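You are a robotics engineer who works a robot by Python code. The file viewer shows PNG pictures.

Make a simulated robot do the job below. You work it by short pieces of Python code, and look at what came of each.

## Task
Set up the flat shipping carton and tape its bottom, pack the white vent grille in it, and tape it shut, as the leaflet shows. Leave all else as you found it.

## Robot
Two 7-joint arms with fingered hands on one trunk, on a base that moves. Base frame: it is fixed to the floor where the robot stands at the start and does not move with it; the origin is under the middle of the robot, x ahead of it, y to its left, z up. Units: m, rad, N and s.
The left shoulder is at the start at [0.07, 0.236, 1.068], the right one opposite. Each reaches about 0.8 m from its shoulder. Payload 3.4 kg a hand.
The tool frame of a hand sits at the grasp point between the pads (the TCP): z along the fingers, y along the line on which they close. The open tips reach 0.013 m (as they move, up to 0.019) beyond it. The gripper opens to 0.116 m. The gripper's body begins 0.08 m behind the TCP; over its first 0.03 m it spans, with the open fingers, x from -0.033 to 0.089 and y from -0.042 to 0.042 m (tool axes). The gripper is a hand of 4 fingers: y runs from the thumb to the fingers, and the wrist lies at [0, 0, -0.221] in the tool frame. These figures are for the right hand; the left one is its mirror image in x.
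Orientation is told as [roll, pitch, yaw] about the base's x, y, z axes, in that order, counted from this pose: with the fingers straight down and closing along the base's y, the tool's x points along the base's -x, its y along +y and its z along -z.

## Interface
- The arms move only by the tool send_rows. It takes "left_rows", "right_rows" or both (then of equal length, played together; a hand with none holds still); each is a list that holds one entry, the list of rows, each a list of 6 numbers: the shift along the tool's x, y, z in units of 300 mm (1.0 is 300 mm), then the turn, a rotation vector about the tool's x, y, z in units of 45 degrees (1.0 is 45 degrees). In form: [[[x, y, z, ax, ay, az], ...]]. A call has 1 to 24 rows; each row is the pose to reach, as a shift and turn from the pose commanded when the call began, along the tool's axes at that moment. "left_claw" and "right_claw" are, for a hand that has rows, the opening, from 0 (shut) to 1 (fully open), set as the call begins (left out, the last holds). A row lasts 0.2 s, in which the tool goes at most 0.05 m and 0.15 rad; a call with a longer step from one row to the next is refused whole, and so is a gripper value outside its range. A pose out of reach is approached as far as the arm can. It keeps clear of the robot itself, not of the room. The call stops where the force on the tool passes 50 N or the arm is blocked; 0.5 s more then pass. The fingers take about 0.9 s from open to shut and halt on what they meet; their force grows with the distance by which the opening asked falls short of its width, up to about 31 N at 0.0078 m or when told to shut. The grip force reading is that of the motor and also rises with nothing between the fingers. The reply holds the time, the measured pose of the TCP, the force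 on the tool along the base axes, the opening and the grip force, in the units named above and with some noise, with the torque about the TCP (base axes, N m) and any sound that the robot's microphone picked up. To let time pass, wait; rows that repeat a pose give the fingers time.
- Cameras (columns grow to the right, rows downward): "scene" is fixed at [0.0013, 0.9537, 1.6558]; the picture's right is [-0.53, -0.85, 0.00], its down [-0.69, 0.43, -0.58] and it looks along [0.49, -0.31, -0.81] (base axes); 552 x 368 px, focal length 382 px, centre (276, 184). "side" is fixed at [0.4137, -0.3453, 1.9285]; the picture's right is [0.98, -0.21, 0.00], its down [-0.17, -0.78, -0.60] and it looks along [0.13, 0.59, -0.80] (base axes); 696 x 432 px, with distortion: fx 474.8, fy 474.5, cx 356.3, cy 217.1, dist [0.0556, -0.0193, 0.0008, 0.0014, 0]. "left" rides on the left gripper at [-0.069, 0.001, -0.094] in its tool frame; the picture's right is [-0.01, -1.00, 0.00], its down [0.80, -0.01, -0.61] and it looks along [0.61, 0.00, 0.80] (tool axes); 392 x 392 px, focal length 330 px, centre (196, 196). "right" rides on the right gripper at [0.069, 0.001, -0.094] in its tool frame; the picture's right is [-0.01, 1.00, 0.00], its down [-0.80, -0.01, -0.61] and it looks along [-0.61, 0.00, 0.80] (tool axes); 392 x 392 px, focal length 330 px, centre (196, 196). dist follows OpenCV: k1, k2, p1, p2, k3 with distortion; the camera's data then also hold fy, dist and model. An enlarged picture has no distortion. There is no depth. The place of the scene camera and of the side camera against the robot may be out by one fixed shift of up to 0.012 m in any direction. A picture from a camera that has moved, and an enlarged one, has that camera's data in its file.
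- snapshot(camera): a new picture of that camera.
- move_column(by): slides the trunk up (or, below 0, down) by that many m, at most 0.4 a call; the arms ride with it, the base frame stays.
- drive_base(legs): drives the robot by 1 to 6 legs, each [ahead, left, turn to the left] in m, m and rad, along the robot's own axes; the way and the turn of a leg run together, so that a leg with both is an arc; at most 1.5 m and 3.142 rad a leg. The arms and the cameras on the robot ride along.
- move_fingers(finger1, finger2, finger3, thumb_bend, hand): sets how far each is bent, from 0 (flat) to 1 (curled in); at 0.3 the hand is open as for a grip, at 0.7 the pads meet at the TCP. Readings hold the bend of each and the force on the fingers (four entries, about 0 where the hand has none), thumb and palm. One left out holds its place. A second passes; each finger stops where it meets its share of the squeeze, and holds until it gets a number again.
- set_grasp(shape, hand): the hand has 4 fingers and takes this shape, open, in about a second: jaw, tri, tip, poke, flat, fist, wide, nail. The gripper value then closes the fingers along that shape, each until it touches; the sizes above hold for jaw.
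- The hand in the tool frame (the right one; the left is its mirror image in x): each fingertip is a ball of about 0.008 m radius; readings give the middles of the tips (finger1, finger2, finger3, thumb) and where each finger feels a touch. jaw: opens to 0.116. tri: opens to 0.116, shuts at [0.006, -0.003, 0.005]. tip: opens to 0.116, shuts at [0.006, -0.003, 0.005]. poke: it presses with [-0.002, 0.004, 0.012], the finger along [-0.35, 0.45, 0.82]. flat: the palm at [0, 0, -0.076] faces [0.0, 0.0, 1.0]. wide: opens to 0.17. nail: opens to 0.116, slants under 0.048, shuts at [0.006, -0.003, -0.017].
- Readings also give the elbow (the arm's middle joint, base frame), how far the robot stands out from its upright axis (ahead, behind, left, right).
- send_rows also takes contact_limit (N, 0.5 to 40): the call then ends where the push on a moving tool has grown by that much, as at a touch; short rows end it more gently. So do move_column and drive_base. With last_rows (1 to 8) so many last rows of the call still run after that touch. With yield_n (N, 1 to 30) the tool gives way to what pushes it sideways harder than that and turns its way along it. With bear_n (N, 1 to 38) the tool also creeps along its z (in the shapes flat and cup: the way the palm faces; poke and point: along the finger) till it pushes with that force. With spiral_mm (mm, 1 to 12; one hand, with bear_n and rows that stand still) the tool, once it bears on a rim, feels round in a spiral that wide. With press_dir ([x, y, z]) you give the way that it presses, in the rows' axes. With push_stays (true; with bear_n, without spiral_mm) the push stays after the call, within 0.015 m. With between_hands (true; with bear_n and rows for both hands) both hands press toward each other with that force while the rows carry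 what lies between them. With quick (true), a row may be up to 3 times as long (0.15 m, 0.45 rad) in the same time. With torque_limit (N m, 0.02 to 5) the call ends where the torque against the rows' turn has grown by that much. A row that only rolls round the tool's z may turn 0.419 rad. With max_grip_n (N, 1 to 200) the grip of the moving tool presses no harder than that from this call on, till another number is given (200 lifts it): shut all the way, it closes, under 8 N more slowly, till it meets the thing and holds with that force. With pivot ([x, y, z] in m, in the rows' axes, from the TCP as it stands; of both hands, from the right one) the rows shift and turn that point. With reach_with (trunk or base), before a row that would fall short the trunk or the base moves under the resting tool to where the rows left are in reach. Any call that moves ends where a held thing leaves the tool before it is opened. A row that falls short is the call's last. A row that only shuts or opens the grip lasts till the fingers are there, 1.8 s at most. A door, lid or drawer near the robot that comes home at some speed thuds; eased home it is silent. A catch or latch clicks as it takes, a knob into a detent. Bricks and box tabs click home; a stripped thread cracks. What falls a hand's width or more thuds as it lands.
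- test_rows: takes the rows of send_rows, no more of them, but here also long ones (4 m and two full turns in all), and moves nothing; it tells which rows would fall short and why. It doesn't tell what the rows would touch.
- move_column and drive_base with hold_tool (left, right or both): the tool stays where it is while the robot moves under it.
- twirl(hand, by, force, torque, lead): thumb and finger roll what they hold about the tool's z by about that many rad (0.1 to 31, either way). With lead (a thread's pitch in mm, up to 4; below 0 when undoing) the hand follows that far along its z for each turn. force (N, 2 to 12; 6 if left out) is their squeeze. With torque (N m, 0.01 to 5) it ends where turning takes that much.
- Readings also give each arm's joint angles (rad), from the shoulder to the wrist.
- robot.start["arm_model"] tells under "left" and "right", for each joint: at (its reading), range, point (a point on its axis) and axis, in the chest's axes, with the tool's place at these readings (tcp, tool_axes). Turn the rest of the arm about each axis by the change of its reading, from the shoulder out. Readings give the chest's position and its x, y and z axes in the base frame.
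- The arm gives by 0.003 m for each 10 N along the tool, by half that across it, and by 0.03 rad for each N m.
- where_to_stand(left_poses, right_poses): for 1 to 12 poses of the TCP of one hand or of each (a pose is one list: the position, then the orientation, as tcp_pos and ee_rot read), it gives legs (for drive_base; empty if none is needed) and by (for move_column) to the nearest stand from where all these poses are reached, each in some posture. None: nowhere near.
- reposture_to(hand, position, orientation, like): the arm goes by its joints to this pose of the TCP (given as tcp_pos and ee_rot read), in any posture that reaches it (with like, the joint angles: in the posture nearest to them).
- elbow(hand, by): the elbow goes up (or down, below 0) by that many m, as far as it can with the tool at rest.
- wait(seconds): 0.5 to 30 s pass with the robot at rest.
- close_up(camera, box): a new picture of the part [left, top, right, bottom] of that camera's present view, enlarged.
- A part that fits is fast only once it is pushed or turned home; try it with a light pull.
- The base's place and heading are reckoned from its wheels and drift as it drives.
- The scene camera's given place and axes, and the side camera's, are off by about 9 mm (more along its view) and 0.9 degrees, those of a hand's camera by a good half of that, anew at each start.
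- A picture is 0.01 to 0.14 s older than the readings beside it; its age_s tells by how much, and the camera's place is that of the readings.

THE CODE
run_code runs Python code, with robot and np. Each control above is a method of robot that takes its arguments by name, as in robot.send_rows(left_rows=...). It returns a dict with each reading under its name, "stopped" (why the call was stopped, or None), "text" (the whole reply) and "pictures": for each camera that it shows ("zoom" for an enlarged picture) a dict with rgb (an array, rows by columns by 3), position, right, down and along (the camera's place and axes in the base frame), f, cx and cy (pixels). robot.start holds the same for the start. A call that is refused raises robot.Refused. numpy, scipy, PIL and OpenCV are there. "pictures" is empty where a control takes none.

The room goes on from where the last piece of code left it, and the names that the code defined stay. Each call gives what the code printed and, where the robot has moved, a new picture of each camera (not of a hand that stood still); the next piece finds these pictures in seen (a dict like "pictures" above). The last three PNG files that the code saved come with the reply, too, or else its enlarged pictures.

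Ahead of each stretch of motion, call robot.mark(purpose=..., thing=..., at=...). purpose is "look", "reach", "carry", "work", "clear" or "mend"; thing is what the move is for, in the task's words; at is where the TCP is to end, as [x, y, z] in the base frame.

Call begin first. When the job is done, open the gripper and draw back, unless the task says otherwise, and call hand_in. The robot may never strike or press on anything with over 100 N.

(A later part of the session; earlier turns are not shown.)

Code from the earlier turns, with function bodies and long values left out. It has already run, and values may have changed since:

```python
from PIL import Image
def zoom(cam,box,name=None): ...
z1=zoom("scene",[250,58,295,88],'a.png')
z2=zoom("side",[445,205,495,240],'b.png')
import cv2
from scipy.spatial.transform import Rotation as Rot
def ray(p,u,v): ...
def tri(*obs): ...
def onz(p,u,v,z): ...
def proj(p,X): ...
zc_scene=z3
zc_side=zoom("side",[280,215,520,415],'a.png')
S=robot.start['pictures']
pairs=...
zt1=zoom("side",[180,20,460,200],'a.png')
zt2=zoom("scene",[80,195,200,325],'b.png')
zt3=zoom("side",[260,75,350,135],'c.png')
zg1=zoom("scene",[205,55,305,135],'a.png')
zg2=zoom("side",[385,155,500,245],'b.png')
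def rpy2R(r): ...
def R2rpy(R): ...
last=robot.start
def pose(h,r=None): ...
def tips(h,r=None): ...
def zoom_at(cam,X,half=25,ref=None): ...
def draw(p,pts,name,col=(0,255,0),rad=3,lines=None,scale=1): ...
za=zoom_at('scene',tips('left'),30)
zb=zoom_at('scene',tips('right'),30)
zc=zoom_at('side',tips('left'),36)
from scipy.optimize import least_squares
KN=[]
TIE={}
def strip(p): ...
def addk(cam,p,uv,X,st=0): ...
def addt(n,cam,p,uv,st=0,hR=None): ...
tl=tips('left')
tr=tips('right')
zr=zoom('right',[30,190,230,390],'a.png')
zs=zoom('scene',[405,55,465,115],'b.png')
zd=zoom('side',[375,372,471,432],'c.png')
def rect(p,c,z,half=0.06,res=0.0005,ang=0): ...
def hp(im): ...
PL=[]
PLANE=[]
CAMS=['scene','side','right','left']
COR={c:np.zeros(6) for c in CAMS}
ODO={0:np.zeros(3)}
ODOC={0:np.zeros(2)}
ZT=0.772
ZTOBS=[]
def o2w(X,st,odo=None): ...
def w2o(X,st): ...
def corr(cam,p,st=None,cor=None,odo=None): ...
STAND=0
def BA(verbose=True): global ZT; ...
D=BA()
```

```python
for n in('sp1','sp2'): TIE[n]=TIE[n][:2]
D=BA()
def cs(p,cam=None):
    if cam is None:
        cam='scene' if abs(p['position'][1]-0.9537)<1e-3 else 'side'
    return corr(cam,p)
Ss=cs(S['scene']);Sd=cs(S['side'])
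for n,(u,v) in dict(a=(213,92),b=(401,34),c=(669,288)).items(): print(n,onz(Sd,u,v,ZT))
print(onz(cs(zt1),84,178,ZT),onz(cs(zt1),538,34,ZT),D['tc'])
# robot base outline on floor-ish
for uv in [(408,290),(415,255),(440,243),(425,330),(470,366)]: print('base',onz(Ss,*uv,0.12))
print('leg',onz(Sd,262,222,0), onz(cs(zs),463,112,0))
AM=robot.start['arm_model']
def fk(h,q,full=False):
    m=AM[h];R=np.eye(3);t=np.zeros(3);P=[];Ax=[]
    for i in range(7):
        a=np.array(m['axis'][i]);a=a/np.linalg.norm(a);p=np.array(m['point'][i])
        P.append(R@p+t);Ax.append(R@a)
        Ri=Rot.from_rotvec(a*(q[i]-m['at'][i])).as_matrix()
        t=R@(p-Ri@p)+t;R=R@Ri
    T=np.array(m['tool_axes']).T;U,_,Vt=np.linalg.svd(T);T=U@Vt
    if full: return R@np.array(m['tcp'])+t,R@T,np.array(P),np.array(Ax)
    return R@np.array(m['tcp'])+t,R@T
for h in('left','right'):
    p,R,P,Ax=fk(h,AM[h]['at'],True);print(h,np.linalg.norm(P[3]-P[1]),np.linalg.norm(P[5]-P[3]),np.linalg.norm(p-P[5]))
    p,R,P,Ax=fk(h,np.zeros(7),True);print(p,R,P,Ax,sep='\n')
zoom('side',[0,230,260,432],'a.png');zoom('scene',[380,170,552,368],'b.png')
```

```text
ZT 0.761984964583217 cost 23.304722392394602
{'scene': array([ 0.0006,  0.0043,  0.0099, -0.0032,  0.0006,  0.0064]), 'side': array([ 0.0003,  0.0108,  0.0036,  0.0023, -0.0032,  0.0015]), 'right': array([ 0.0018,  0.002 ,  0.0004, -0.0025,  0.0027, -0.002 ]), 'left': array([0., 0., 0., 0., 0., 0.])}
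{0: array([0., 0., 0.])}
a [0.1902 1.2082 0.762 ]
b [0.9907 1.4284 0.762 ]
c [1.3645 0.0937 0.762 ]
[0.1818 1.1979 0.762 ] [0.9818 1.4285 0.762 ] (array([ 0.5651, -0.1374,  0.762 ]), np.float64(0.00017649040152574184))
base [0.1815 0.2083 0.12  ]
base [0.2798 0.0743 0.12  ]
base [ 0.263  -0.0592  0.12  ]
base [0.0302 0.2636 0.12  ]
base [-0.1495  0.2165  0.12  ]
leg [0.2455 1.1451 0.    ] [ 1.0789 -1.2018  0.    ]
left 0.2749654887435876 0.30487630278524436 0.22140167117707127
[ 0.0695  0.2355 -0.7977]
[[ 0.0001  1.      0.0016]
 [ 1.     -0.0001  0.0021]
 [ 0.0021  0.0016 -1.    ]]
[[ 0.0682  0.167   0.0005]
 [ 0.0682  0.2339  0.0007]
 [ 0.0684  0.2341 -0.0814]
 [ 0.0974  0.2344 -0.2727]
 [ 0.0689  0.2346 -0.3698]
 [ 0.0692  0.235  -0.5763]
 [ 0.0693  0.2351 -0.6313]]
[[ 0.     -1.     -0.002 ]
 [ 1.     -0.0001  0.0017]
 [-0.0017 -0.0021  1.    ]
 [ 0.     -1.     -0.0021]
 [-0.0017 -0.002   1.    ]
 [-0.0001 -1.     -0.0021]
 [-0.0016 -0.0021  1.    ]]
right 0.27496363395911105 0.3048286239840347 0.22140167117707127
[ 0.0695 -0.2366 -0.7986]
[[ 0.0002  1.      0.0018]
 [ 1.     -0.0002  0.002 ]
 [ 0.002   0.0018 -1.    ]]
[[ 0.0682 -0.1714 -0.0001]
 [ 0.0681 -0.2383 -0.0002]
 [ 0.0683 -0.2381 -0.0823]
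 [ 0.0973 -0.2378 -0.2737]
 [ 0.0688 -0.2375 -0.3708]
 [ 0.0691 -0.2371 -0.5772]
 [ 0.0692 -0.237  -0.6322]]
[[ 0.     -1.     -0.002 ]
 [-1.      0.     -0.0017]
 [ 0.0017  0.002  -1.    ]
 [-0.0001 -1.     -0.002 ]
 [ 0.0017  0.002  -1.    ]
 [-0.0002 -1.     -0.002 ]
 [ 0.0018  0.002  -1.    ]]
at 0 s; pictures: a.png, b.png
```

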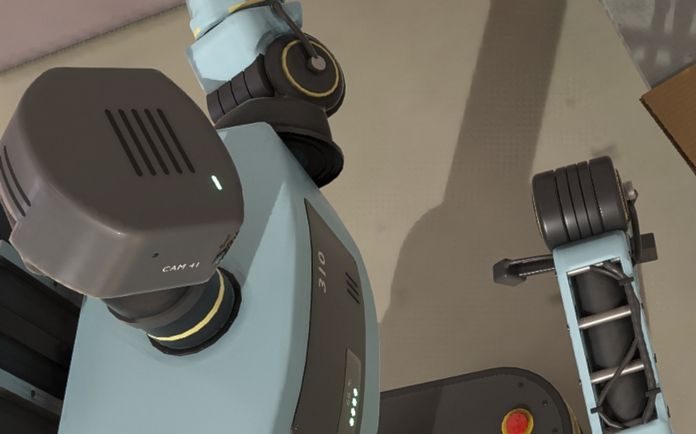

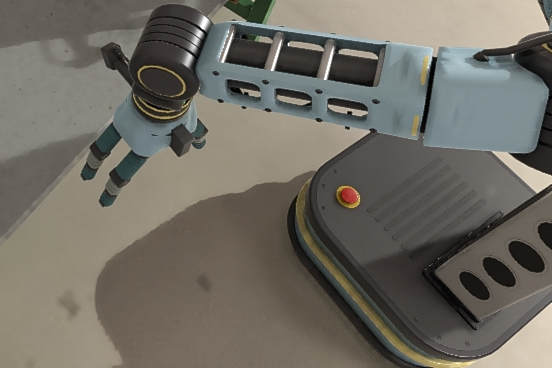

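```python
Z=np.array([0,0,1.]);deg=np.pi/180
def unit(v): v=np.array(v,float);return v/np.linalg.norm(v)
def frame(z,x=None,y=None):
    z=unit(z)
    if x is not None:
        x=np.array(x,float);x=unit(x-z*(x@z));y=np.cross(z,x)
    else:
        y=np.array(y,float);y=unit(y-z*(y@z));x=np.cross(y,z)
    return np.c_[x,y,z]
def rot(ax,ang): return Rot.from_rotvec(unit(ax)*ang).as_matrix()
def hd(a): return np.array([np.cos(a*deg),np.sin(a*deg),0])
RNG=np.array(AM['left']['range'])
def ik(h,p,R,q0,iters=60,w=0.15):
    q=np.array(q0,float);mid=RNG.mean(1);half=(RNG[:,1]-RNG[:,0])/2
    for it in range(iters):
        pp,RR,P,Ax=fk(h,q,True)
        e=np.r_[p-pp,0.3*Rot.from_matrix(R@RR.T).as_rotvec()]
        J=np.r_[np.cross(Ax,pp-P).T,0.3*Ax.T]
        Ji=J.T@np.linalg.inv(J@J.T+1e-4*np.eye(6))
        g=-((q-mid)/half)**5*w
        dq=Ji@e+(np.eye(7)-Ji@J)@g*(it<iters-8)
        q=np.clip(q+dq*min(1,0.3/max(1e-9,np.abs(dq).max())),RNG[:,0],RNG[:,1])
    pp,RR,P,Ax=fk(h,q,True)
    err=np.linalg.norm(np.r_[p-pp,0.3*Rot.from_matrix(R@RR.T).as_rotvec()])
    return q,err,P
def chk(h,poses,stand,q0=None,iters=25,quiet=False):
    x,y,yaw,cz=stand;Rb=rot(Z,yaw*deg);c=np.array([x,y,cz])
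    q=np.array(q0 if q0 is not None else last[h+'_joint angles']);out=[]
    for i,(p,R) in enumerate(poses):
        q,err,P=ik(h,Rb.T@(p-c),Rb.T@R,q,60 if i==0 else iters)
        mg=np.minimum(q-RNG[:,0],RNG[:,1]-q)
        out.append((err,mg.min(),q.copy(),P))
        if not quiet: print(h[0],i,'err %.3f'%err,'margin %.2f j%d'%(mg.min(),mg.argmin()+1),q.round(2),'elbow',P[3].round(2),'wrist',P[5].round(2))
    return out
D=BA(False)
Aw=(D['left crease far'][0]+D['left crease near'][0])/2;Cw=(D['right crease far'][0]+D['right crease near'][0])/2
print(Aw,Cw,np.linalg.norm(Cw-Aw),np.degrees(np.arctan2(*(Cw-Aw)[1::-1])))
a_=unit(np.r_[(Cw-Aw)[:2],0]);b_=np.cross(Z,a_)
ctr=Aw+0.13*a_
st1=(*(ctr-0.46*b_)[:2],np.degrees(np.arctan2(b_[1],b_[0])),1.12);print(st1)
RL0=frame(a_*np.cos(25*deg)-Z*np.sin(25*deg),y=b_)
RR0=frame(-a_*np.cos(38*deg)-Z*np.sin(38*deg),x=-b_)
A0=np.r_[Aw[:2],ZT]
RLh=frame(a_,x=b_);RRh=frame(-a_,x=-b_)
Lp=[(A0+Z*0.03,RL0),(A0+Z*0.088,RLh),(A0+Z*0.2,rot(a_,-45*deg)@RLh),(A0+Z*0.14,rot(a_,-90*deg)@RLh),(A0+Z*0.26,frame(a_-Z,y=b_)),(A0+Z*0.17+0.07*a_,frame(a_-2*Z,y=b_))]
Rp=[(A0+0.44*a_+Z*0.02,RR0),(A0+0.39*a_+Z*0.13,RR0),(A0+0.2*a_+Z*0.17,RR0),(A0+0.26*a_+Z*0.088,RRh),(A0+0.26*a_+Z*0.2,rot(a_,-45*deg)@RRh),(A0+0.26*a_+Z*0.14,rot(a_,-90*deg)@RRh),(A0+0.26*a_+Z*0.26,frame(-a_-Z,y=b_)),(A0+Z*0.17+0.19*a_,frame(-a_-2*Z,y=b_))]
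print((rot(a_,-90*deg)@RRh)[:,0])
chk('left',Lp,st1);chk('right',Rp,st1)
print(robot.where_to_stand(left_poses=[list(p)+list(R2rpy(R)) for p,R in Lp],right_poses=[list(p)+list(R2rpy(R)) for p,R in Rp]))
```

```text
[0.533  0.3966 0.7691] [ 0.7089 -0.0052  0.7723] 0.4386658063341654 -66.35158380056576
(np.float64(0.1637634288444435), np.float64(0.0930366995955351), np.float64(23.64841619943424), 1.12)
[0. 0. 1.]
l 0 err 0.011 margin 0.00 j7 [ 0.28  0.58 -0.32  1.47 -1.38  1.39 -3.  ] elbow [ 0.16  0.38 -0.22] wrist [ 0.46  0.33 -0.23]
l 1 err 0.504 margin 0.00 j7 [ 0.27  0.15  0.2   1.3  -1.47  1.82 -3.  ] elbow [ 0.17  0.28 -0.25] wrist [ 0.46  0.35 -0.27]
l 2 err 0.154 margin 0.00 j7 [ 0.33  0.06  0.31  1.63 -1.49  1.87 -3.  ] elbow [ 0.18  0.26 -0.25] wrist [ 0.46  0.35 -0.16]
l 3 err 0.000 margin 0.04 j7 [ 0.24  0.3   0.06  1.49 -1.27  1.65 -2.96] elbow [ 0.16  0.32 -0.25] wrist [ 0.46  0.35 -0.22]
l 4 err 0.000 margin 0.40 j6 [ 0.9   0.81 -0.51  1.82 -1.34  1.6  -2.29] elbow [ 0.24  0.42 -0.1 ] wrist [0.46 0.29 0.06]
l 5 err 0.000 margin 0.53 j6 [ 1.17  0.7  -1.06  1.83 -1.57  1.48 -2.11] elbow [ 0.28  0.39 -0.07] wrist [0.46 0.16 0.01]
r 0 err 0.000 margin 0.56 j6 [ 0.49  1.01 -0.61  1.23  2.03 -1.45 -1.72] elbow [ 0.16 -0.46 -0.13] wrist [ 0.46 -0.48 -0.2 ]
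r 1 err 0.000 margin 0.56 j6 [ 0.53  1.11 -0.5   1.58  2.06 -1.44 -1.37] elbow [ 0.16 -0.48 -0.1 ] wrist [ 0.46 -0.43 -0.09]
r 2 err 0.000 margin 0.67 j4 [ 0.77  0.8  -0.73  1.84  1.76 -1.25 -0.84] elbow [ 0.23 -0.42 -0.13] wrist [ 0.46 -0.24 -0.05]
r 3 err 0.000 margin 0.56 j6 [ 0.28  0.55 -0.31  1.34  2.18 -1.44 -1.65] elbow [ 0.16 -0.37 -0.22] wrist [ 0.46 -0.35 -0.27]
r 4 err 0.000 margin 0.63 j6 [ 0.3   0.63 -0.2   1.63  2.2  -1.37 -0.55] elbow [ 0.16 -0.39 -0.21] wrist [ 0.46 -0.35 -0.16]
r 5 err 0.000 margin 0.58 j6 [ 0.26  0.57 -0.22  1.5   2.16 -1.43  0.08] elbow [ 0.16 -0.38 -0.22] wrist [ 0.46 -0.35 -0.22]
r 6 err 0.000 margin 0.47 j6 [ 0.98  0.87 -0.62  1.82  1.86 -1.53  0.85] elbow [ 0.24 -0.44 -0.09] wrist [ 0.46 -0.29  0.06]
r 7 err 0.000 margin 0.53 j6 [ 1.18  0.69 -1.07  1.82  1.57 -1.48  1.04] elbow [ 0.28 -0.39 -0.07] wrist [ 0.46 -0.16  0.01]
solution.py:74: UserWarning: Gimbal lock detected. Setting third angle to zero since it is not possible to uniquely determine all angles.
{'stopped': None, 'text': 'legs: [[0.3, 0.0, 0.0]]\nby: 0.0', 'legs': [[0.3, 0.0, 0.0]], 'by': 0.0, 'pictures': {}}
at 0 s; pictures: scene, side
```

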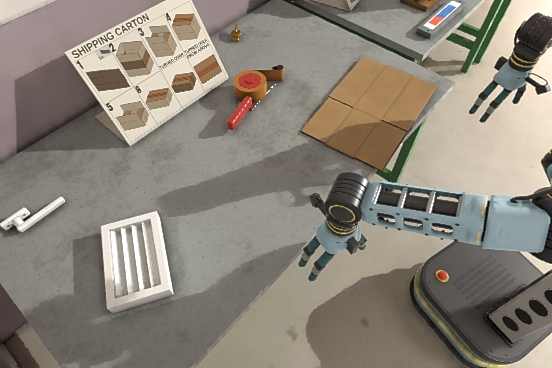

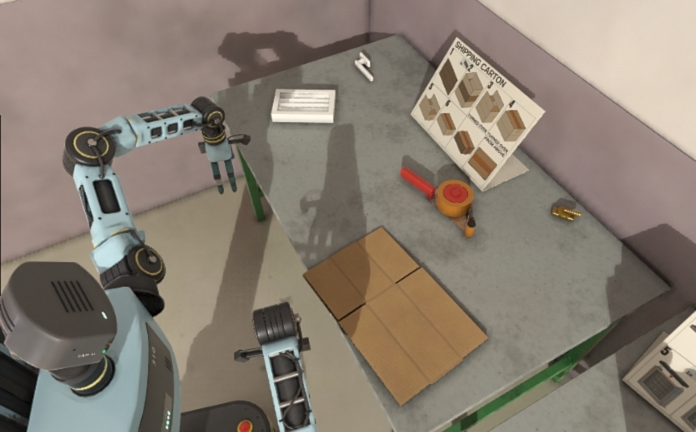

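```python
import warnings;warnings.filterwarnings('ignore')
CMD={}
def wpose(h,r=None):
    p,R=pose(h,r);return o2w(p,STAND),rot(Z,ODO[STAND][2])@R
def wtips(h,r=None): return o2w(tips(h,r),STAND)
def show(r,hs=('left','right')):
    print('t',r['clock'],'stopped:',r['stopped'])
    for h in hs:
        p,R=wpose(h,r)
        print(' ',h[0],'p',p,'F',r[h+'_contact_force'],'T',r[h+'_ft_torque'],'gap',r[h+'_finger_gap'],'ff',r[h+'_finger forces'],'q',np.round(r[h+'_joint angles'],2))
    known=set(r.keys())
    for ln in r['text'].split('\n'):
        if ln.split(':')[0] not in known: print('  >>',ln)
def sync(*hs):
    for h in hs or('left','right'): CMD[h]=pose(h)
def drive(x,y,yaw,**kw):
    global last,STAND
    x0,y0,t0=last['robot x, y, heading'];g=w2o(np.array([x,y,0]),STAND)
    dt=yaw*deg-ODO[STAND][2]-t0
    d=rot(Z,-(t0+dt/2))@np.array([g[0]-x0,g[1]-y0,0]);s=np.sinc(dt/2/np.pi)
    r=robot.drive_base(legs=[[float(d[0]/s),float(d[1]/s),float(dt)]],**kw);last=r
    n=max(ODO)+1;c=np.array(r['robot x, y, heading'][:2])
    ODO[n]=np.r_[(o2w(np.r_[c,0],STAND)[:2]-c),ODO[STAND][2]];ODOC[n]=c;STAND=n
    sync();show(r);print(r['robot x, y, heading']);return r
robot.mark(purpose='reach',thing='flat shipping carton',at=[0.47,0.26,0.91])
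r=drive(st1[0],st1[1],st1[2])
print(r['text'])
```

```text
t 2.0 stopped: None
  l p [0.1102 0.796  0.8809] F [0.3, -1.2, -0.5] T [-0.01, 0.0, 0.0] gap 0.1159 ff [0.0, 0.1, 0.0, 0.0, 0.0, 0.1] q [ 0.61  2.16 -1.07  1.52 -1.06  1.26 -2.16]
  r p [0.4674 0.2636 0.912 ] F [-0.5, -0.2, -0.3] T [-0.03, -0.04, 0.0] gap 0.1159 ff [0.0, 0.1, 0.0, 0.0, 0.0, 0.0] q [ 1.38  0.18 -1.21  1.88  1.49 -1.94  0.08]
[0.1648, 0.0938, 0.421]
clock: 2.0
left_tcp_pos: [0.1102, 0.796, 0.8809]
left_ee_rot: [-0.004, 0.004, 0.42]
left_contact_force: [0.3, -1.2, -0.5]
left_ft_torque: [-0.01, 0.0, 0.0]
left_finger_gap: 0.1159
left_grip_force: 0.1
left_shape: jaw
left_bend: [0.3, 0.3, 0.3, 0.3]
left_finger forces: [0.0, 0.1, 0.0, 0.0, 0.0, 0.1]
left_fingertips: [[-0.0188, 0.0652, 0.0046], [0.0194, 0.0647, 0.005], [0.0185, -0.0662, 0.0045], [-0.0183, -0.0654, 0.0063]]
left_joint angles: [0.611, 2.157, -1.073, 1.518, -1.056, 1.265, -2.159]
left_elbow: [-0.0284, 0.5321, 1.1848]
right_tcp_pos: [0.4674, 0.2636, 0.912]
right_ee_rot: [-0.003, 0.004, 0.421]
right_contact_force: [-0.5, -0.2, -0.3]
right_ft_torque: [-0.03, -0.04, 0.0]
right_finger_gap: 0.1159
right_grip_force: 0.1
right_shape: jaw
right_bend: [0.3, 0.3, 0.3, 0.3]
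right_finger forces: [0.0, 0.1, 0.0, 0.0, 0.0, 0.0]
right_fingertips: [[0.0186, 0.066, 0.0056], [-0.0189, 0.0662, 0.006], [-0.0186, -0.0654, 0.0048], [0.0192, -0.0662, 0.0049]]
right_joint angles: [1.381, 0.176, -1.206, 1.881, 1.487, -1.941, 0.084]
right_elbow: [0.5798, -0.003, 1.025]
trunk travel left (down, up): [-0.575, 0.365]
robot x, y, heading: [0.1648, 0.0938, 0.421]
stands out: [0.414, 0.263, 0.739, 0.318]
chest position: [0.1645, 0.0979, 1.0678]
chest axes: [[0.9129, 0.4082, -0.0025], [-0.4082, 0.9129, -0.0026], [0.0012, 0.0034, 1.0]]
at 2 s; pictures: scene, right, left, side
```

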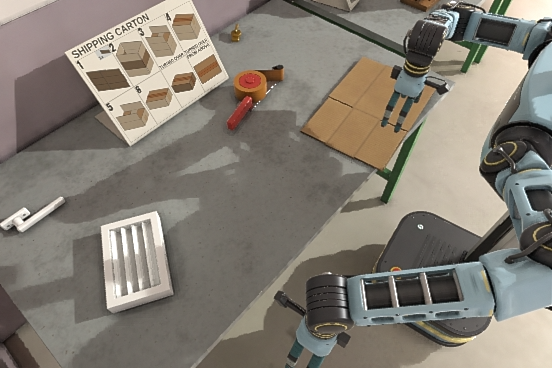

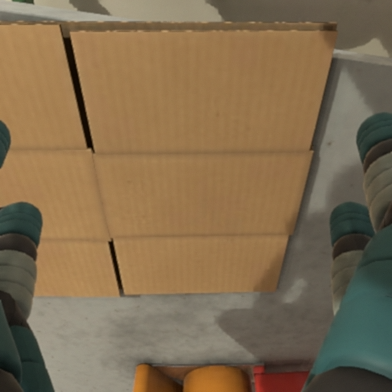

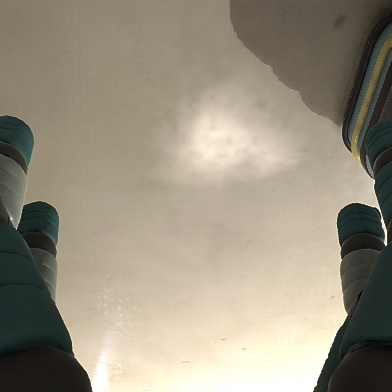

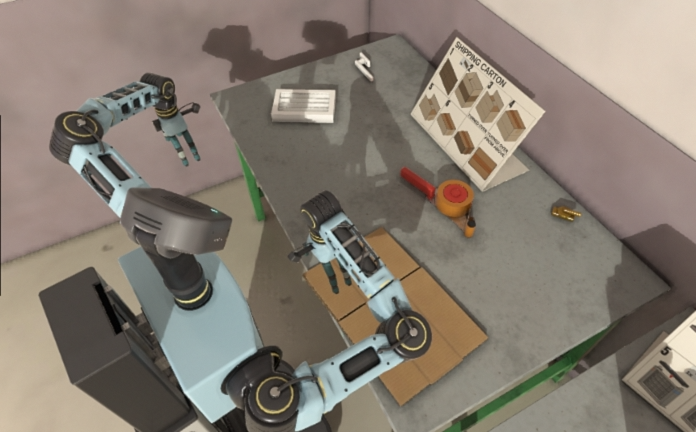

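```python
def zat(cam,X,half=25):
    return zoom_at(cam,X,half,ref=cs(S[cam]))
za=zat('scene',wtips('right'),30);draw(cs(za),wtips('right'),'a.png');print(proj(cs(za),wtips('right')))
zb=zat('side',wtips('left'),36);draw(cs(zb),wtips('left'),'b.png');print(proj(cs(zb),wtips('left')))
pr=seen['right'];ks=['near-left','far-left(short,far)','slot far inner','slot near inner','left crease far','left crease near','slot far outer','slot near outer']
P_=np.array([D[k][0] for k in ks]);draw(corr('right',pr),P_,'c.png',scale=2.5);print(proj(corr('right',pr),P_)*2.5)
```

```text
[[256.6646 289.5922]
 [175.3948 255.6622]
 [296.9586  79.993 ]
 [375.754  110.2232]]
[[327.4258 129.2506]
 [259.3104 160.3096]
 [365.2255 305.2473]
 [433.7177 275.359 ]]
[[843.3554  57.3505]
 [690.2988 718.9178]
 [272.4316 593.0698]
 [227.0317 364.9846]
 [725.3385 580.1714]
 [778.9071 364.9439]
 [302.7586 730.1316]
 [159.021   55.3122]]
at 2 s; pictures: a.png, b.png, c.png
```

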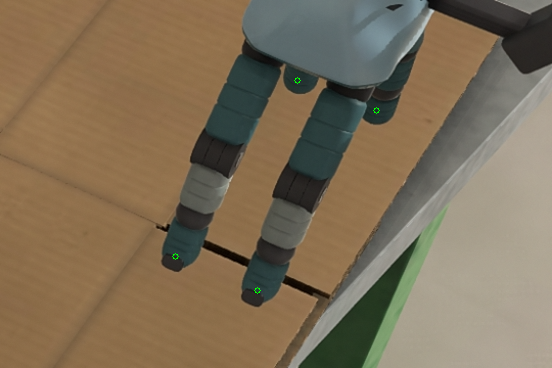

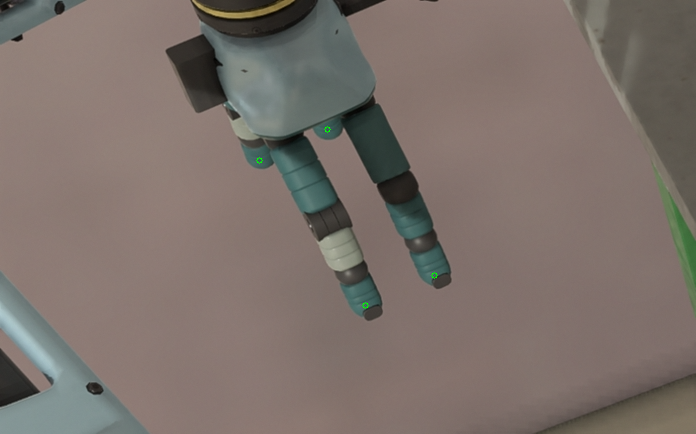

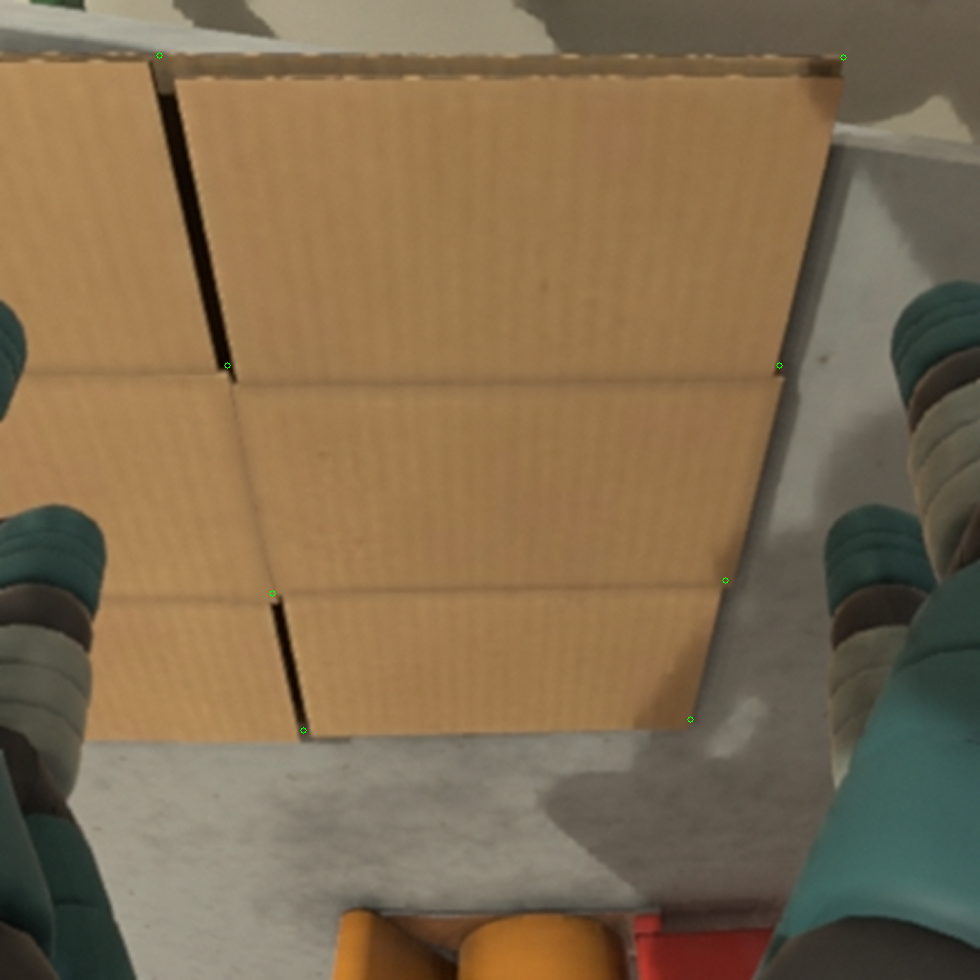

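```python
tr=tips('right');tl=tips('left')
for i,uv in [(0,(259,288)),(1,(178,254)),(2,(299,77)),(3,(379,108))]: addk('scene',za,uv,tr[i],STAND)
for i,uv in [(0,(328,125)),(1,(260,156)),(2,(366,302)),(3,(434,272))]: addk('side',zb,uv,tl[i],STAND)
for k,uv in [('far-left(short,far)',(692,728)),('slot far inner',(276,600)),('left crease far',(726,586)),('left crease near',(783,376)),('slot far outer',(305,737)),('slot near inner',(228,376))]:
    addt(k,'right',pr,np.array(uv)/2.5,STAND)
D=BA()
from scipy.spatial.transform import Slerp
from scipy.interpolate import CubicSpline,PchipInterpolator
from scipy.spatial.transform import RotationSpline
def dense(way,n=400,smooth=True):
    # way: list of (p,R) at equal knots
    m=len(way);t=np.arange(m);s=np.linspace(0,m-1,n)
    P=np.array([w[0] for w in way]);Rs=Rot.from_matrix(np.array([w[1] for w in way]))
    if m>2 and smooth: Pd=PchipInterpolator(t,P)(s)
    else: Pd=np.c_[[np.interp(s,t,P[:,k]) for k in range(3)]].T
    return Pd,Slerp(t,Rs)(s)
def plan(L=None,R=None,v=0.044,w=0.13,ease=True,smooth=True,n=None,hold=0,start=None):
    ways={}
    for h,W in(('left',L),('right',R)):
        if W is not None:
            p0,R0_=(start or CMD)[h]
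            ways[h]=[(p0,R0_)]+[(w2o(p,STAND),rot(Z,-ODO[STAND][2])@Rm) for p,Rm in W]
    N=1200;Dn={h:dense(W,N,smooth) for h,W in ways.items()}
    cost=np.zeros(N-1)
    for h,(P,Rs) in Dn.items():
        cost=np.maximum(cost,np.maximum(np.linalg.norm(np.diff(P,axis=0),axis=1)/v,(Rs[:-1].inv()*Rs[1:]).magnitude()/w))
    cum=np.r_[0,np.cumsum(cost+1e-9)];tot=cum[-1]
    if n is None: n=max(1,int(np.ceil(tot+(1.0 if ease and tot>1.5 else 0))))
    st=np.ones(n)
    if ease and n>=3: st[0]=0.55;st[-1]=0.45
    idx=np.clip(np.searchsorted(cum,np.cumsum(st)/st.sum()*tot),0,N-1);idx[-1]=N-1
    out={h:[(P[i],Rs[int(i)].as_matrix()) for i in idx]+[(P[-1],Rs[N-1].as_matrix())]*hold for h,(P,Rs) in Dn.items()}
    return out
def torows(base,seq):
    p0,R0_=base
    return [[float(x) for x in np.r_[R0_.T@(p-p0)/0.3,Rot.from_matrix(R0_.T@Rm).as_rotvec()/(np.pi/4)]] for p,Rm in seq]
def test(pl):
    n=len(next(iter(pl.values())));idx=np.unique(np.linspace(0,n-1,min(n,24)).round().astype(int))
    r=robot.test_rows(**{h+'_rows':[torows(CMD[h],[s[i] for i in idx])] for h,s in pl.items()});print('rows',n,'|',r['text']);return r
def run(pl,lc=None,rc=None,quiet=False,**kw):
    global last
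    n=len(next(iter(pl.values())));k=int(np.ceil(n/24));edges=np.linspace(0,n,k+1).round().astype(int)
    for j in range(k):
        a={h+'_rows':[torows(CMD[h],s[edges[j]:edges[j+1]])] for h,s in pl.items()}
        if j==0:
            if lc is not None: a['left_claw']=float(lc)
            if rc is not None: a['right_claw']=float(rc)
        r=robot.send_rows(**a,**kw);last=r
        if r['stopped'] or 'bear_n' in kw or 'yield_n' in kw:
            sync(*pl.keys())
            if r['stopped']: break
        else:
            for h,s in pl.items():
                CMD[h]=s[edges[j+1]-1]
                e=np.linalg.norm(pose(h)[0]-CMD[h][0])
                if e>0.012: print('!! off by',h,e)
    if not quiet: show(r,tuple(pl.keys()))
    return r
def mark(purpose,thing,at): robot.mark(purpose=purpose,thing=thing,at=[float(x) for x in w2o(np.array(at),STAND)])
Aw=(D['left crease far'][0]+D['left crease near'][0])/2;Cw=(D['right crease far'][0]+D['right crease near'][0])/2
a_=unit(np.r_[(Cw-Aw)[:2],0]);b_=np.cross(Z,a_);A0=np.r_[Aw[:2],ZT];C0=np.r_[Cw[:2],ZT]
print(Aw,Cw,np.linalg.norm(C0-A0))
g=38*deg
RL0=frame(a_*np.cos(g)-Z*np.sin(g),x=-b_);RR0=frame(-a_*np.cos(g)-Z*np.sin(g),x=-b_)
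print(RL0,RR0)
pL=A0-0.035*a_+Z*0.045;pR=C0+0.035*a_+Z*0.045
l0=wpose('left');r0=wpose('right')
def mixR(Ra,Rb,t): return Slerp([0,1],Rot.from_matrix([Ra,Rb]))(t).as_matrix()
pl=plan(L=[((l0[0]+pL)/2*[1,1,0]+Z*0.885+0.05*b_,mixR(l0[1],RL0,0.55)),(pL,RL0)],R=[((r0[0]*0.35+pR*0.65)*[1,1,0]+Z*0.885,mixR(r0[1],RR0,0.6)),(pR,RR0)])
test(pl)
```

```text
ZT 0.761790921021372 cost 28.926055472727896
{'scene': array([ 0.0009,  0.0036,  0.0111, -0.0041,  0.0007,  0.0071]), 'side': array([-0.0028,  0.012 ,  0.007 ,  0.003 , -0.0016,  0.0019]), 'right': array([ 0.003 , -0.0001,  0.0009, -0.0017,  0.0012, -0.0077]), 'left': array([-0., -0.,  0.,  0.,  0.,  0.])}
{0: array([0., 0., 0.]), 1: array([-0.0022,  0.0009, -0.0051])}
[0.5321 0.3969 0.7689] [ 0.7073 -0.0041  0.7721] 0.43762093892969034
[[-0.9164 -0.2464  0.3154]
 [-0.4002  0.5642 -0.7221]
 [-0.     -0.788  -0.6157]] [[-0.9164 -0.2464 -0.3154]
 [-0.4002  0.5642  0.7221]
 [ 0.      0.788  -0.6157]]
rows 15 | every row is in reach
left fingertips at the last pose, as now bent (base frame): [[0.52, 0.471, 0.753], [0.486, 0.456, 0.753], [0.518, 0.381, 0.857], [0.553, 0.397, 0.857]]
right fingertips at the last pose, as now bent (base frame): [[0.688, -0.003, 0.856], [0.723, 0.012, 0.856], [0.756, -0.062, 0.752], [0.721, -0.077, 0.752]]
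at 2 s; pictures: scene, side
```

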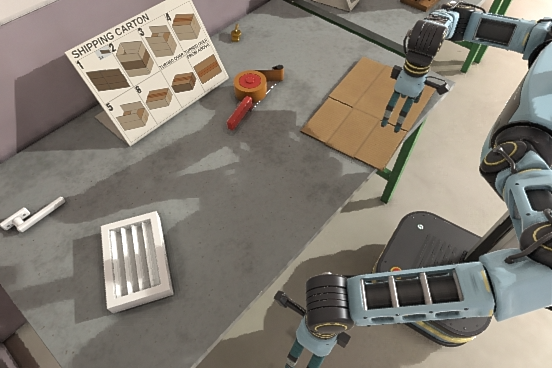

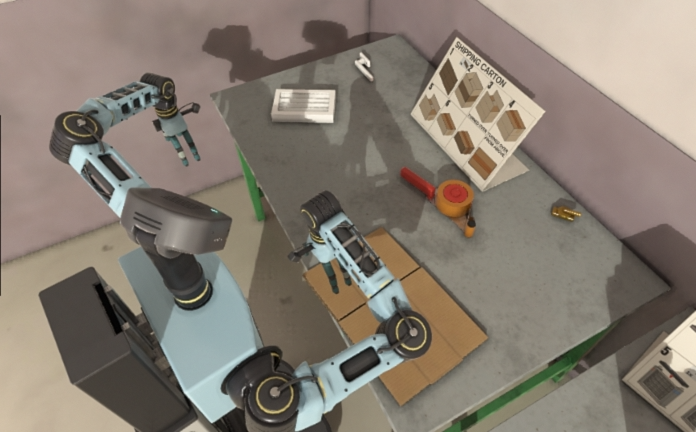

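```python
mark('reach','flat shipping carton',pR)
r=run(pl,lc=0.03,rc=0.05)
print(wtips('left'),wtips('right'),r['left_fingertips'],r['right_fingertips'],r['left_elbow'],r['right_elbow'])
za=zat('scene',wtips('left'),40);draw(cs(za),wtips('left'),'a.png')
zb=zat('side',wtips('left'),45);draw(cs(zb),wtips('left'),'b.png')
zc=zat('side',wtips('right'),45);draw(cs(zc),wtips('right'),'c.png')
```

```text
t 6.4 stopped: None
  l p [0.5151 0.4295 0.8071] F [0.4, 0.5, 0.1] T [0.0, 0.0, 0.0] gap 0.005 ff [0.0, 0.0, 0.0, 0.0, 0.0, 0.0] q [ 0.52  0.95 -0.58  1.72 -1.27  1.29 -1.2 ]
  r p [ 0.7209 -0.0389  0.8067] F [-0.2, -0.1, 0.3] T [-0.01, 0.02, -0.03] gap 0.0053 ff [0.1, 0.0, 0.1, 0.1, 0.0, 0.1] q [ 0.79  1.25 -0.94  1.29  2.3  -1.48 -1.72]
[[0.531  0.4396 0.7969]
 [0.4965 0.4243 0.7969]
 [0.5015 0.4144 0.8116]
 [0.5361 0.4294 0.812 ]] [[ 0.6981 -0.0371  0.8117]
 [ 0.7334 -0.0217  0.8124]
 [ 0.7389 -0.0339  0.7951]
 [ 0.705  -0.0489  0.7952]] [[-0.0186, 0.0098, 0.0041], [0.0191, 0.0096, 0.0042], [0.0185, -0.0087, 0.0038], [-0.0192, -0.0091, 0.0037]] [[0.0201, 0.0106, 0.0053], [-0.0184, 0.011, 0.0049], [-0.0184, -0.0109, 0.0051], [0.0186, -0.0107, 0.0048]] [0.1412, 0.5742, 0.9279] [0.5053, -0.2865, 0.9995]
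at 6 s; pictures: scene, right, left, side, a.png, b.png, c.png
```

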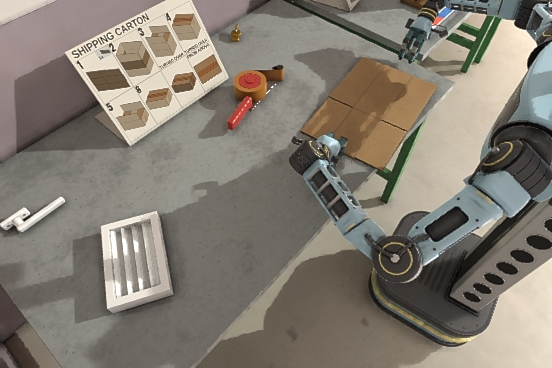

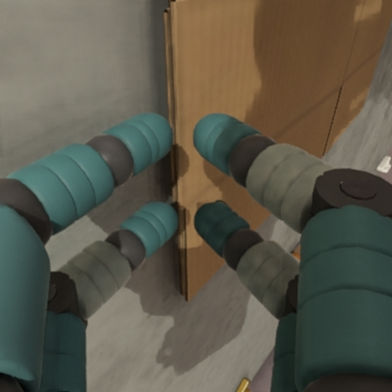

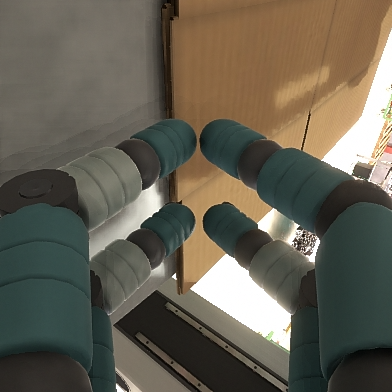

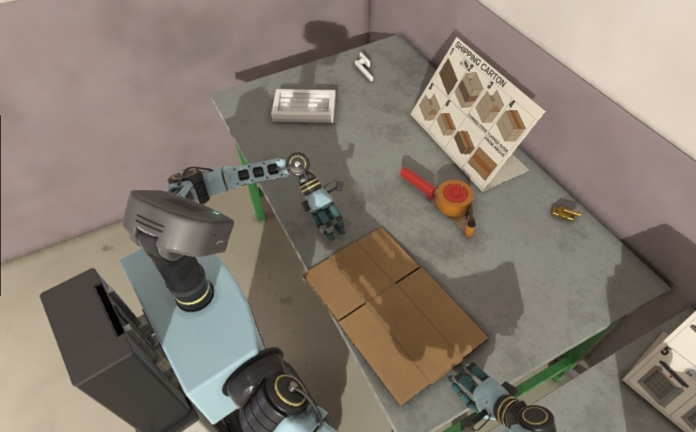

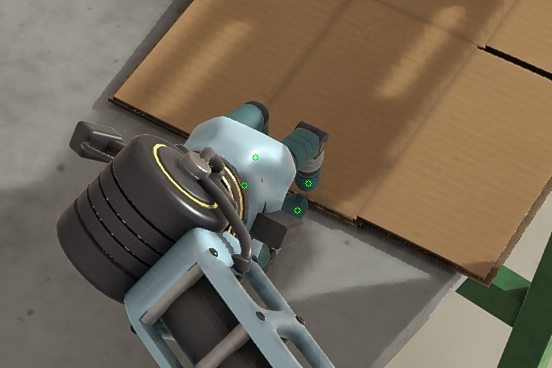

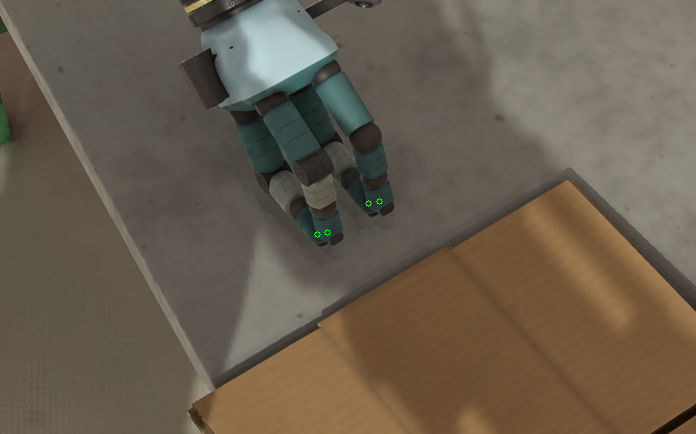

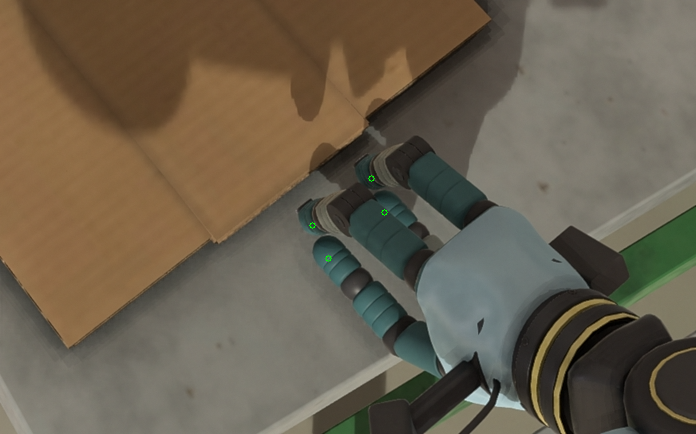

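```python
def lowoff(h):
    t=wtips(h);p,R=wpose(h);i=np.argsort(t[:,2])[:2];return R.T@(t[i].mean(0)-p)
oL=lowoff('left');oR=lowoff('right');print(oL,oR)
tL=A0-0.011*a_+Z*0.0055;tR=C0+0.011*a_+Z*0.0085
pL1=tL-RL0@oL;pR1=tR-RR0@oR
mark('reach','flat shipping carton',pR1)
pl=plan(L=[(pL1,RL0)],R=[(pR1,RR0)],v=0.008)
r=run(pl,contact_limit=2.0)
for h,E in(('left',A0),('right',C0)):
    t=wtips(h);print(h,'along a',(t-E)@a_,'b',(t-E)@b_,'z',t[:,2]-ZT)
```

```text
[0.0003 0.0097 0.0041] [ 0.0001 -0.0108  0.0049]
t 9.2 stopped: None
  l p [0.5268 0.4056 0.7779] F [0.1, 0.1, 0.7] T [0.0, 0.02, -0.01] gap 0.0036 ff [0.4, 0.5, 0.0, 0.0, 0.1, 0.0] q [ 0.51  0.87 -0.64  1.7  -1.34  1.23 -1.2 ]
  r p [ 0.7092 -0.0148  0.7824] F [0.1, -0.1, 1.0] T [0.04, 0.03, 0.0] gap 0.0053 ff [0.0, 0.0, 0.1, 0.0, 0.0, 0.0] q [ 0.74  1.22 -0.95  1.35  2.28 -1.38 -1.71]
left along a [-0.0121 -0.0119  0.0004 -0.0008] b [ 0.0178 -0.0201 -0.02    0.0177] z [0.0054 0.0044 0.0211 0.0218]
right along a [-0.0001 -0.0001  0.0132  0.0134] b [-0.0227  0.0158  0.0159 -0.0211] z [0.0256 0.0263 0.009  0.0092]
at 9 s; pictures: scene, right, left, side
```

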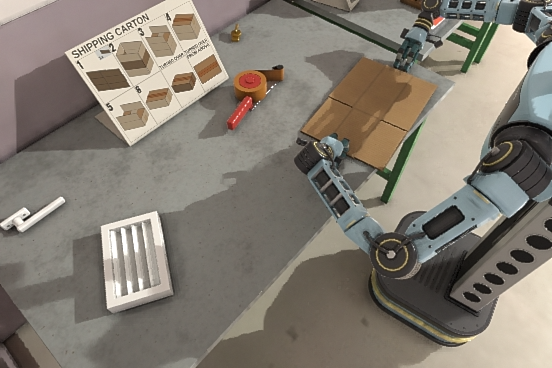

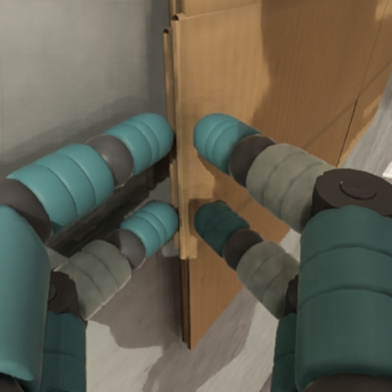

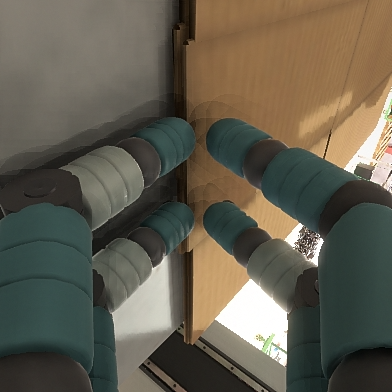

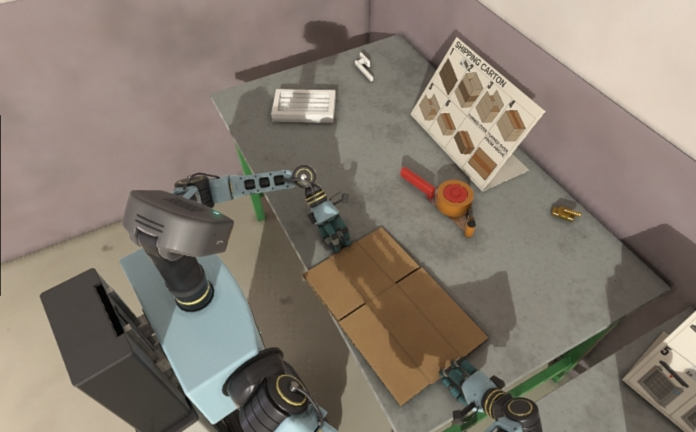

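```python
mark('work','flat shipping carton',pR1-0.013*a_)
pl=plan(R=[(pR1-0.002*Z-0.002*a_,RR0),(pR1-0.002*Z-0.013*a_,RR0)],v=0.003,ease=False)
r=run(pl,contact_limit=4.0)
show(r)
for h,E in(('left',A0),('right',C0)):
    t=wtips(h);print(h,'along a',(t-E)@a_,'b',(t-E)@b_,'z',t[:,2]-ZT)
```

```text
t 10.5 stopped: None
  r p [ 0.7058 -0.0035  0.7796] F [1.6, -3.8, 0.8] T [-0.05, -0.01, -0.02] gap 0.0055 ff [0.0, 0.0, 1.6, 0.1, 2.4, 0.1] q [ 0.74  1.22 -0.95  1.38  2.27 -1.36 -1.69]
t 10.5 stopped: None
  l p [0.5266 0.4061 0.778 ] F [-1.4, 2.8, 0.8] T [0.0, 0.01, 0.02] gap 0.0036 ff [1.4, 1.8, 0.0, 0.1, 0.0, 0.0] q [ 0.51  0.88 -0.64  1.7  -1.34  1.23 -1.2 ]
  r p [ 0.7058 -0.0035  0.7796] F [1.6, -3.8, 0.8] T [-0.05, -0.01, -0.02] gap 0.0055 ff [0.0, 0.0, 1.6, 0.1, 2.4, 0.1] q [ 0.74  1.22 -0.95  1.38  2.27 -1.36 -1.69]
left along a [-0.0126 -0.0125 -0.0002 -0.0013] b [ 0.0179 -0.02   -0.0199  0.0178] z [0.0055 0.0045 0.0212 0.0219]
right along a [-0.0119 -0.0119  0.0015  0.0017] b [-0.0213  0.0172  0.0173 -0.0197] z [0.0228 0.0235 0.0062 0.0063]
at 11 s; pictures: scene, right, side
```

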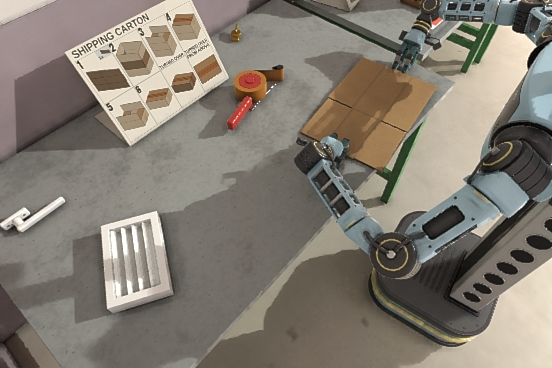

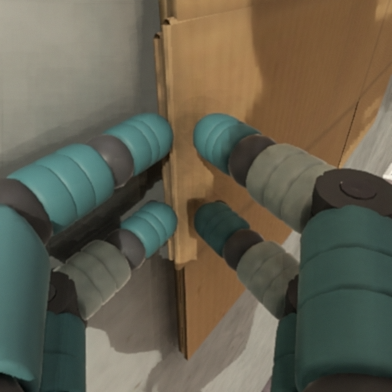

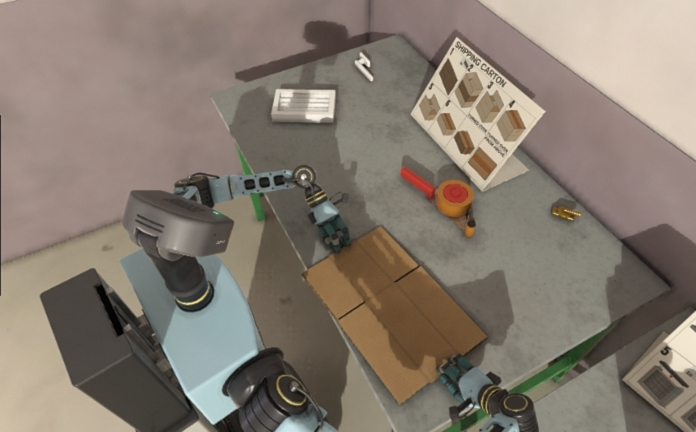

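```python
Lc,Wc=0.260,0.177
def fold(phi,psi=0,comp=0):
    v=np.array([Lc+Wc*np.cos(phi*deg),Wc*np.sin(phi*deg)]);v=v*(1-comp/np.linalg.norm(v))
    c,s=np.cos(psi*deg),np.sin(psi*deg);v=np.array([c*v[0]-s*v[1],s*v[0]+c*v[1]])
    return v[0]*a_+v[1]*Z
pR2=o2w(CMD['right'][0],STAND);f0=fold(3)
way=[(pR2+fold(ph,ps,cp)-f0,RR0) for ph,ps,cp in[(4,0.3,0.0012),(7,0.8,0.002),(11,1.3,0.0025),(16,1.5,0.0025),(23,1.5,0.0025),(31,1.2,0.0025),(40,1,0.0025)]]
mark('work','flat shipping carton',way[-1][0])
pl=plan(R=way,v=0.013)
r=run(pl,quiet=True);show(r)
```

```text
t 13.3 stopped: None
  l p [0.5263 0.4091 0.7806] F [-2.8, 7.6, 2.1] T [0.0, 0.07, -0.04] gap 0.0041 ff [2.6, 2.9, 3.2, 0.0, 0.0, 0.0] q [ 0.51  0.88 -0.63  1.7  -1.34  1.24 -1.2 ]
  r p [0.6891 0.0367 0.8914] F [3.8, -8.2, 4.7] T [-0.15, -0.03, -0.05] gap 0.0054 ff [0.0, 0.0, 7.4, 0.1, 3.8, 0.0] q [ 0.87  1.29 -0.84  1.63  2.26 -1.39 -1.36]
at 13 s; pictures: scene, right, side
```

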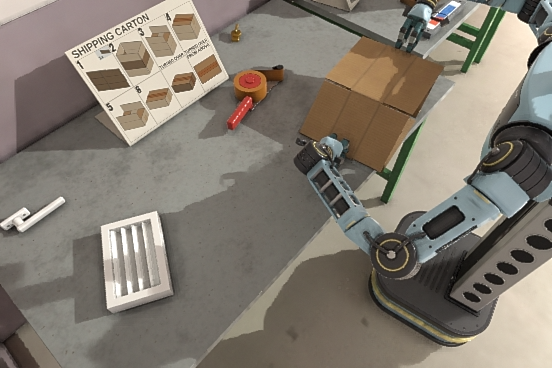

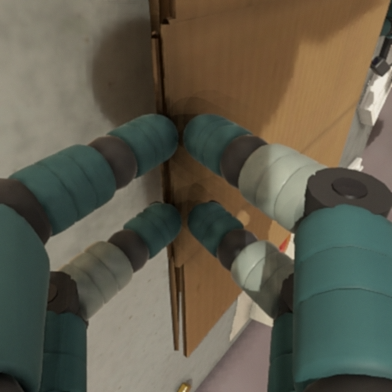

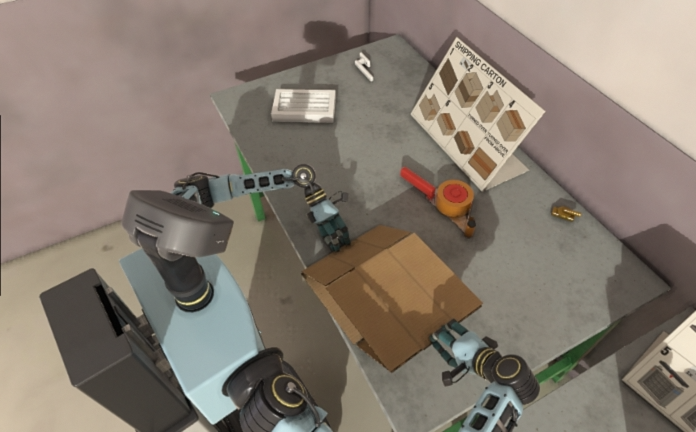

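```python
print(r['left_fingertips'],r['right_fingertips'],r['left_bend'],r['right_bend'])
print([l for l in r['text'].split('\n') if 'touch' in l])
for h,E in(('left',A0),('right',A0)):
    t=wtips(h);print(h,'along a',(t-E)@a_,'b',(t-E)@b_,'z',t[:,2]-ZT)
za=zoom('scene',[290,20,460,180],'a.png');zb=zoom('side',[285,205,510,390],'b.png')
Image.fromarray(cv2.resize(robot.snapshot(camera='left')['pictures']['left']['rgb'],None,fx=2,fy=2,interpolation=cv2.INTER_CUBIC)).save('c.png')
```

```text
[[-0.0192, 0.0096, 0.0051], [0.0192, 0.0111, 0.0056], [0.0192, -0.0089, 0.0041], [-0.0191, -0.0102, 0.0038]] [[0.0184, 0.0077, 0.0044], [-0.0187, 0.0089, 0.0049], [-0.019, -0.0093, 0.0046], [0.0193, -0.0087, 0.0043]] [0.68, 0.68, 0.69, 0.68] [0.7, 0.7, 0.69, 0.68]
['left_touch: [[-0.0191, 0.0079, 0.011], [0.0189, 0.0081, 0.0104], [0.0186, -0.0109, 0.0144], -]', 'right_touch: [-, -, [-0.0192, -0.0096, 0.0114], [0.019, -0.0092, 0.0099]]']
left along a [-0.0154 -0.0161 -0.0049 -0.0041] b [ 0.0187 -0.0197 -0.0197  0.0186] z [0.0081 0.0066 0.0232 0.0245]
right along a [0.3847 0.3835 0.3951 0.395 ] b [-0.0188  0.0183  0.0187 -0.0196] z [0.1328 0.1336 0.1195 0.12  ]
at 13 s; pictures: a.png, b.png, c.png
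```

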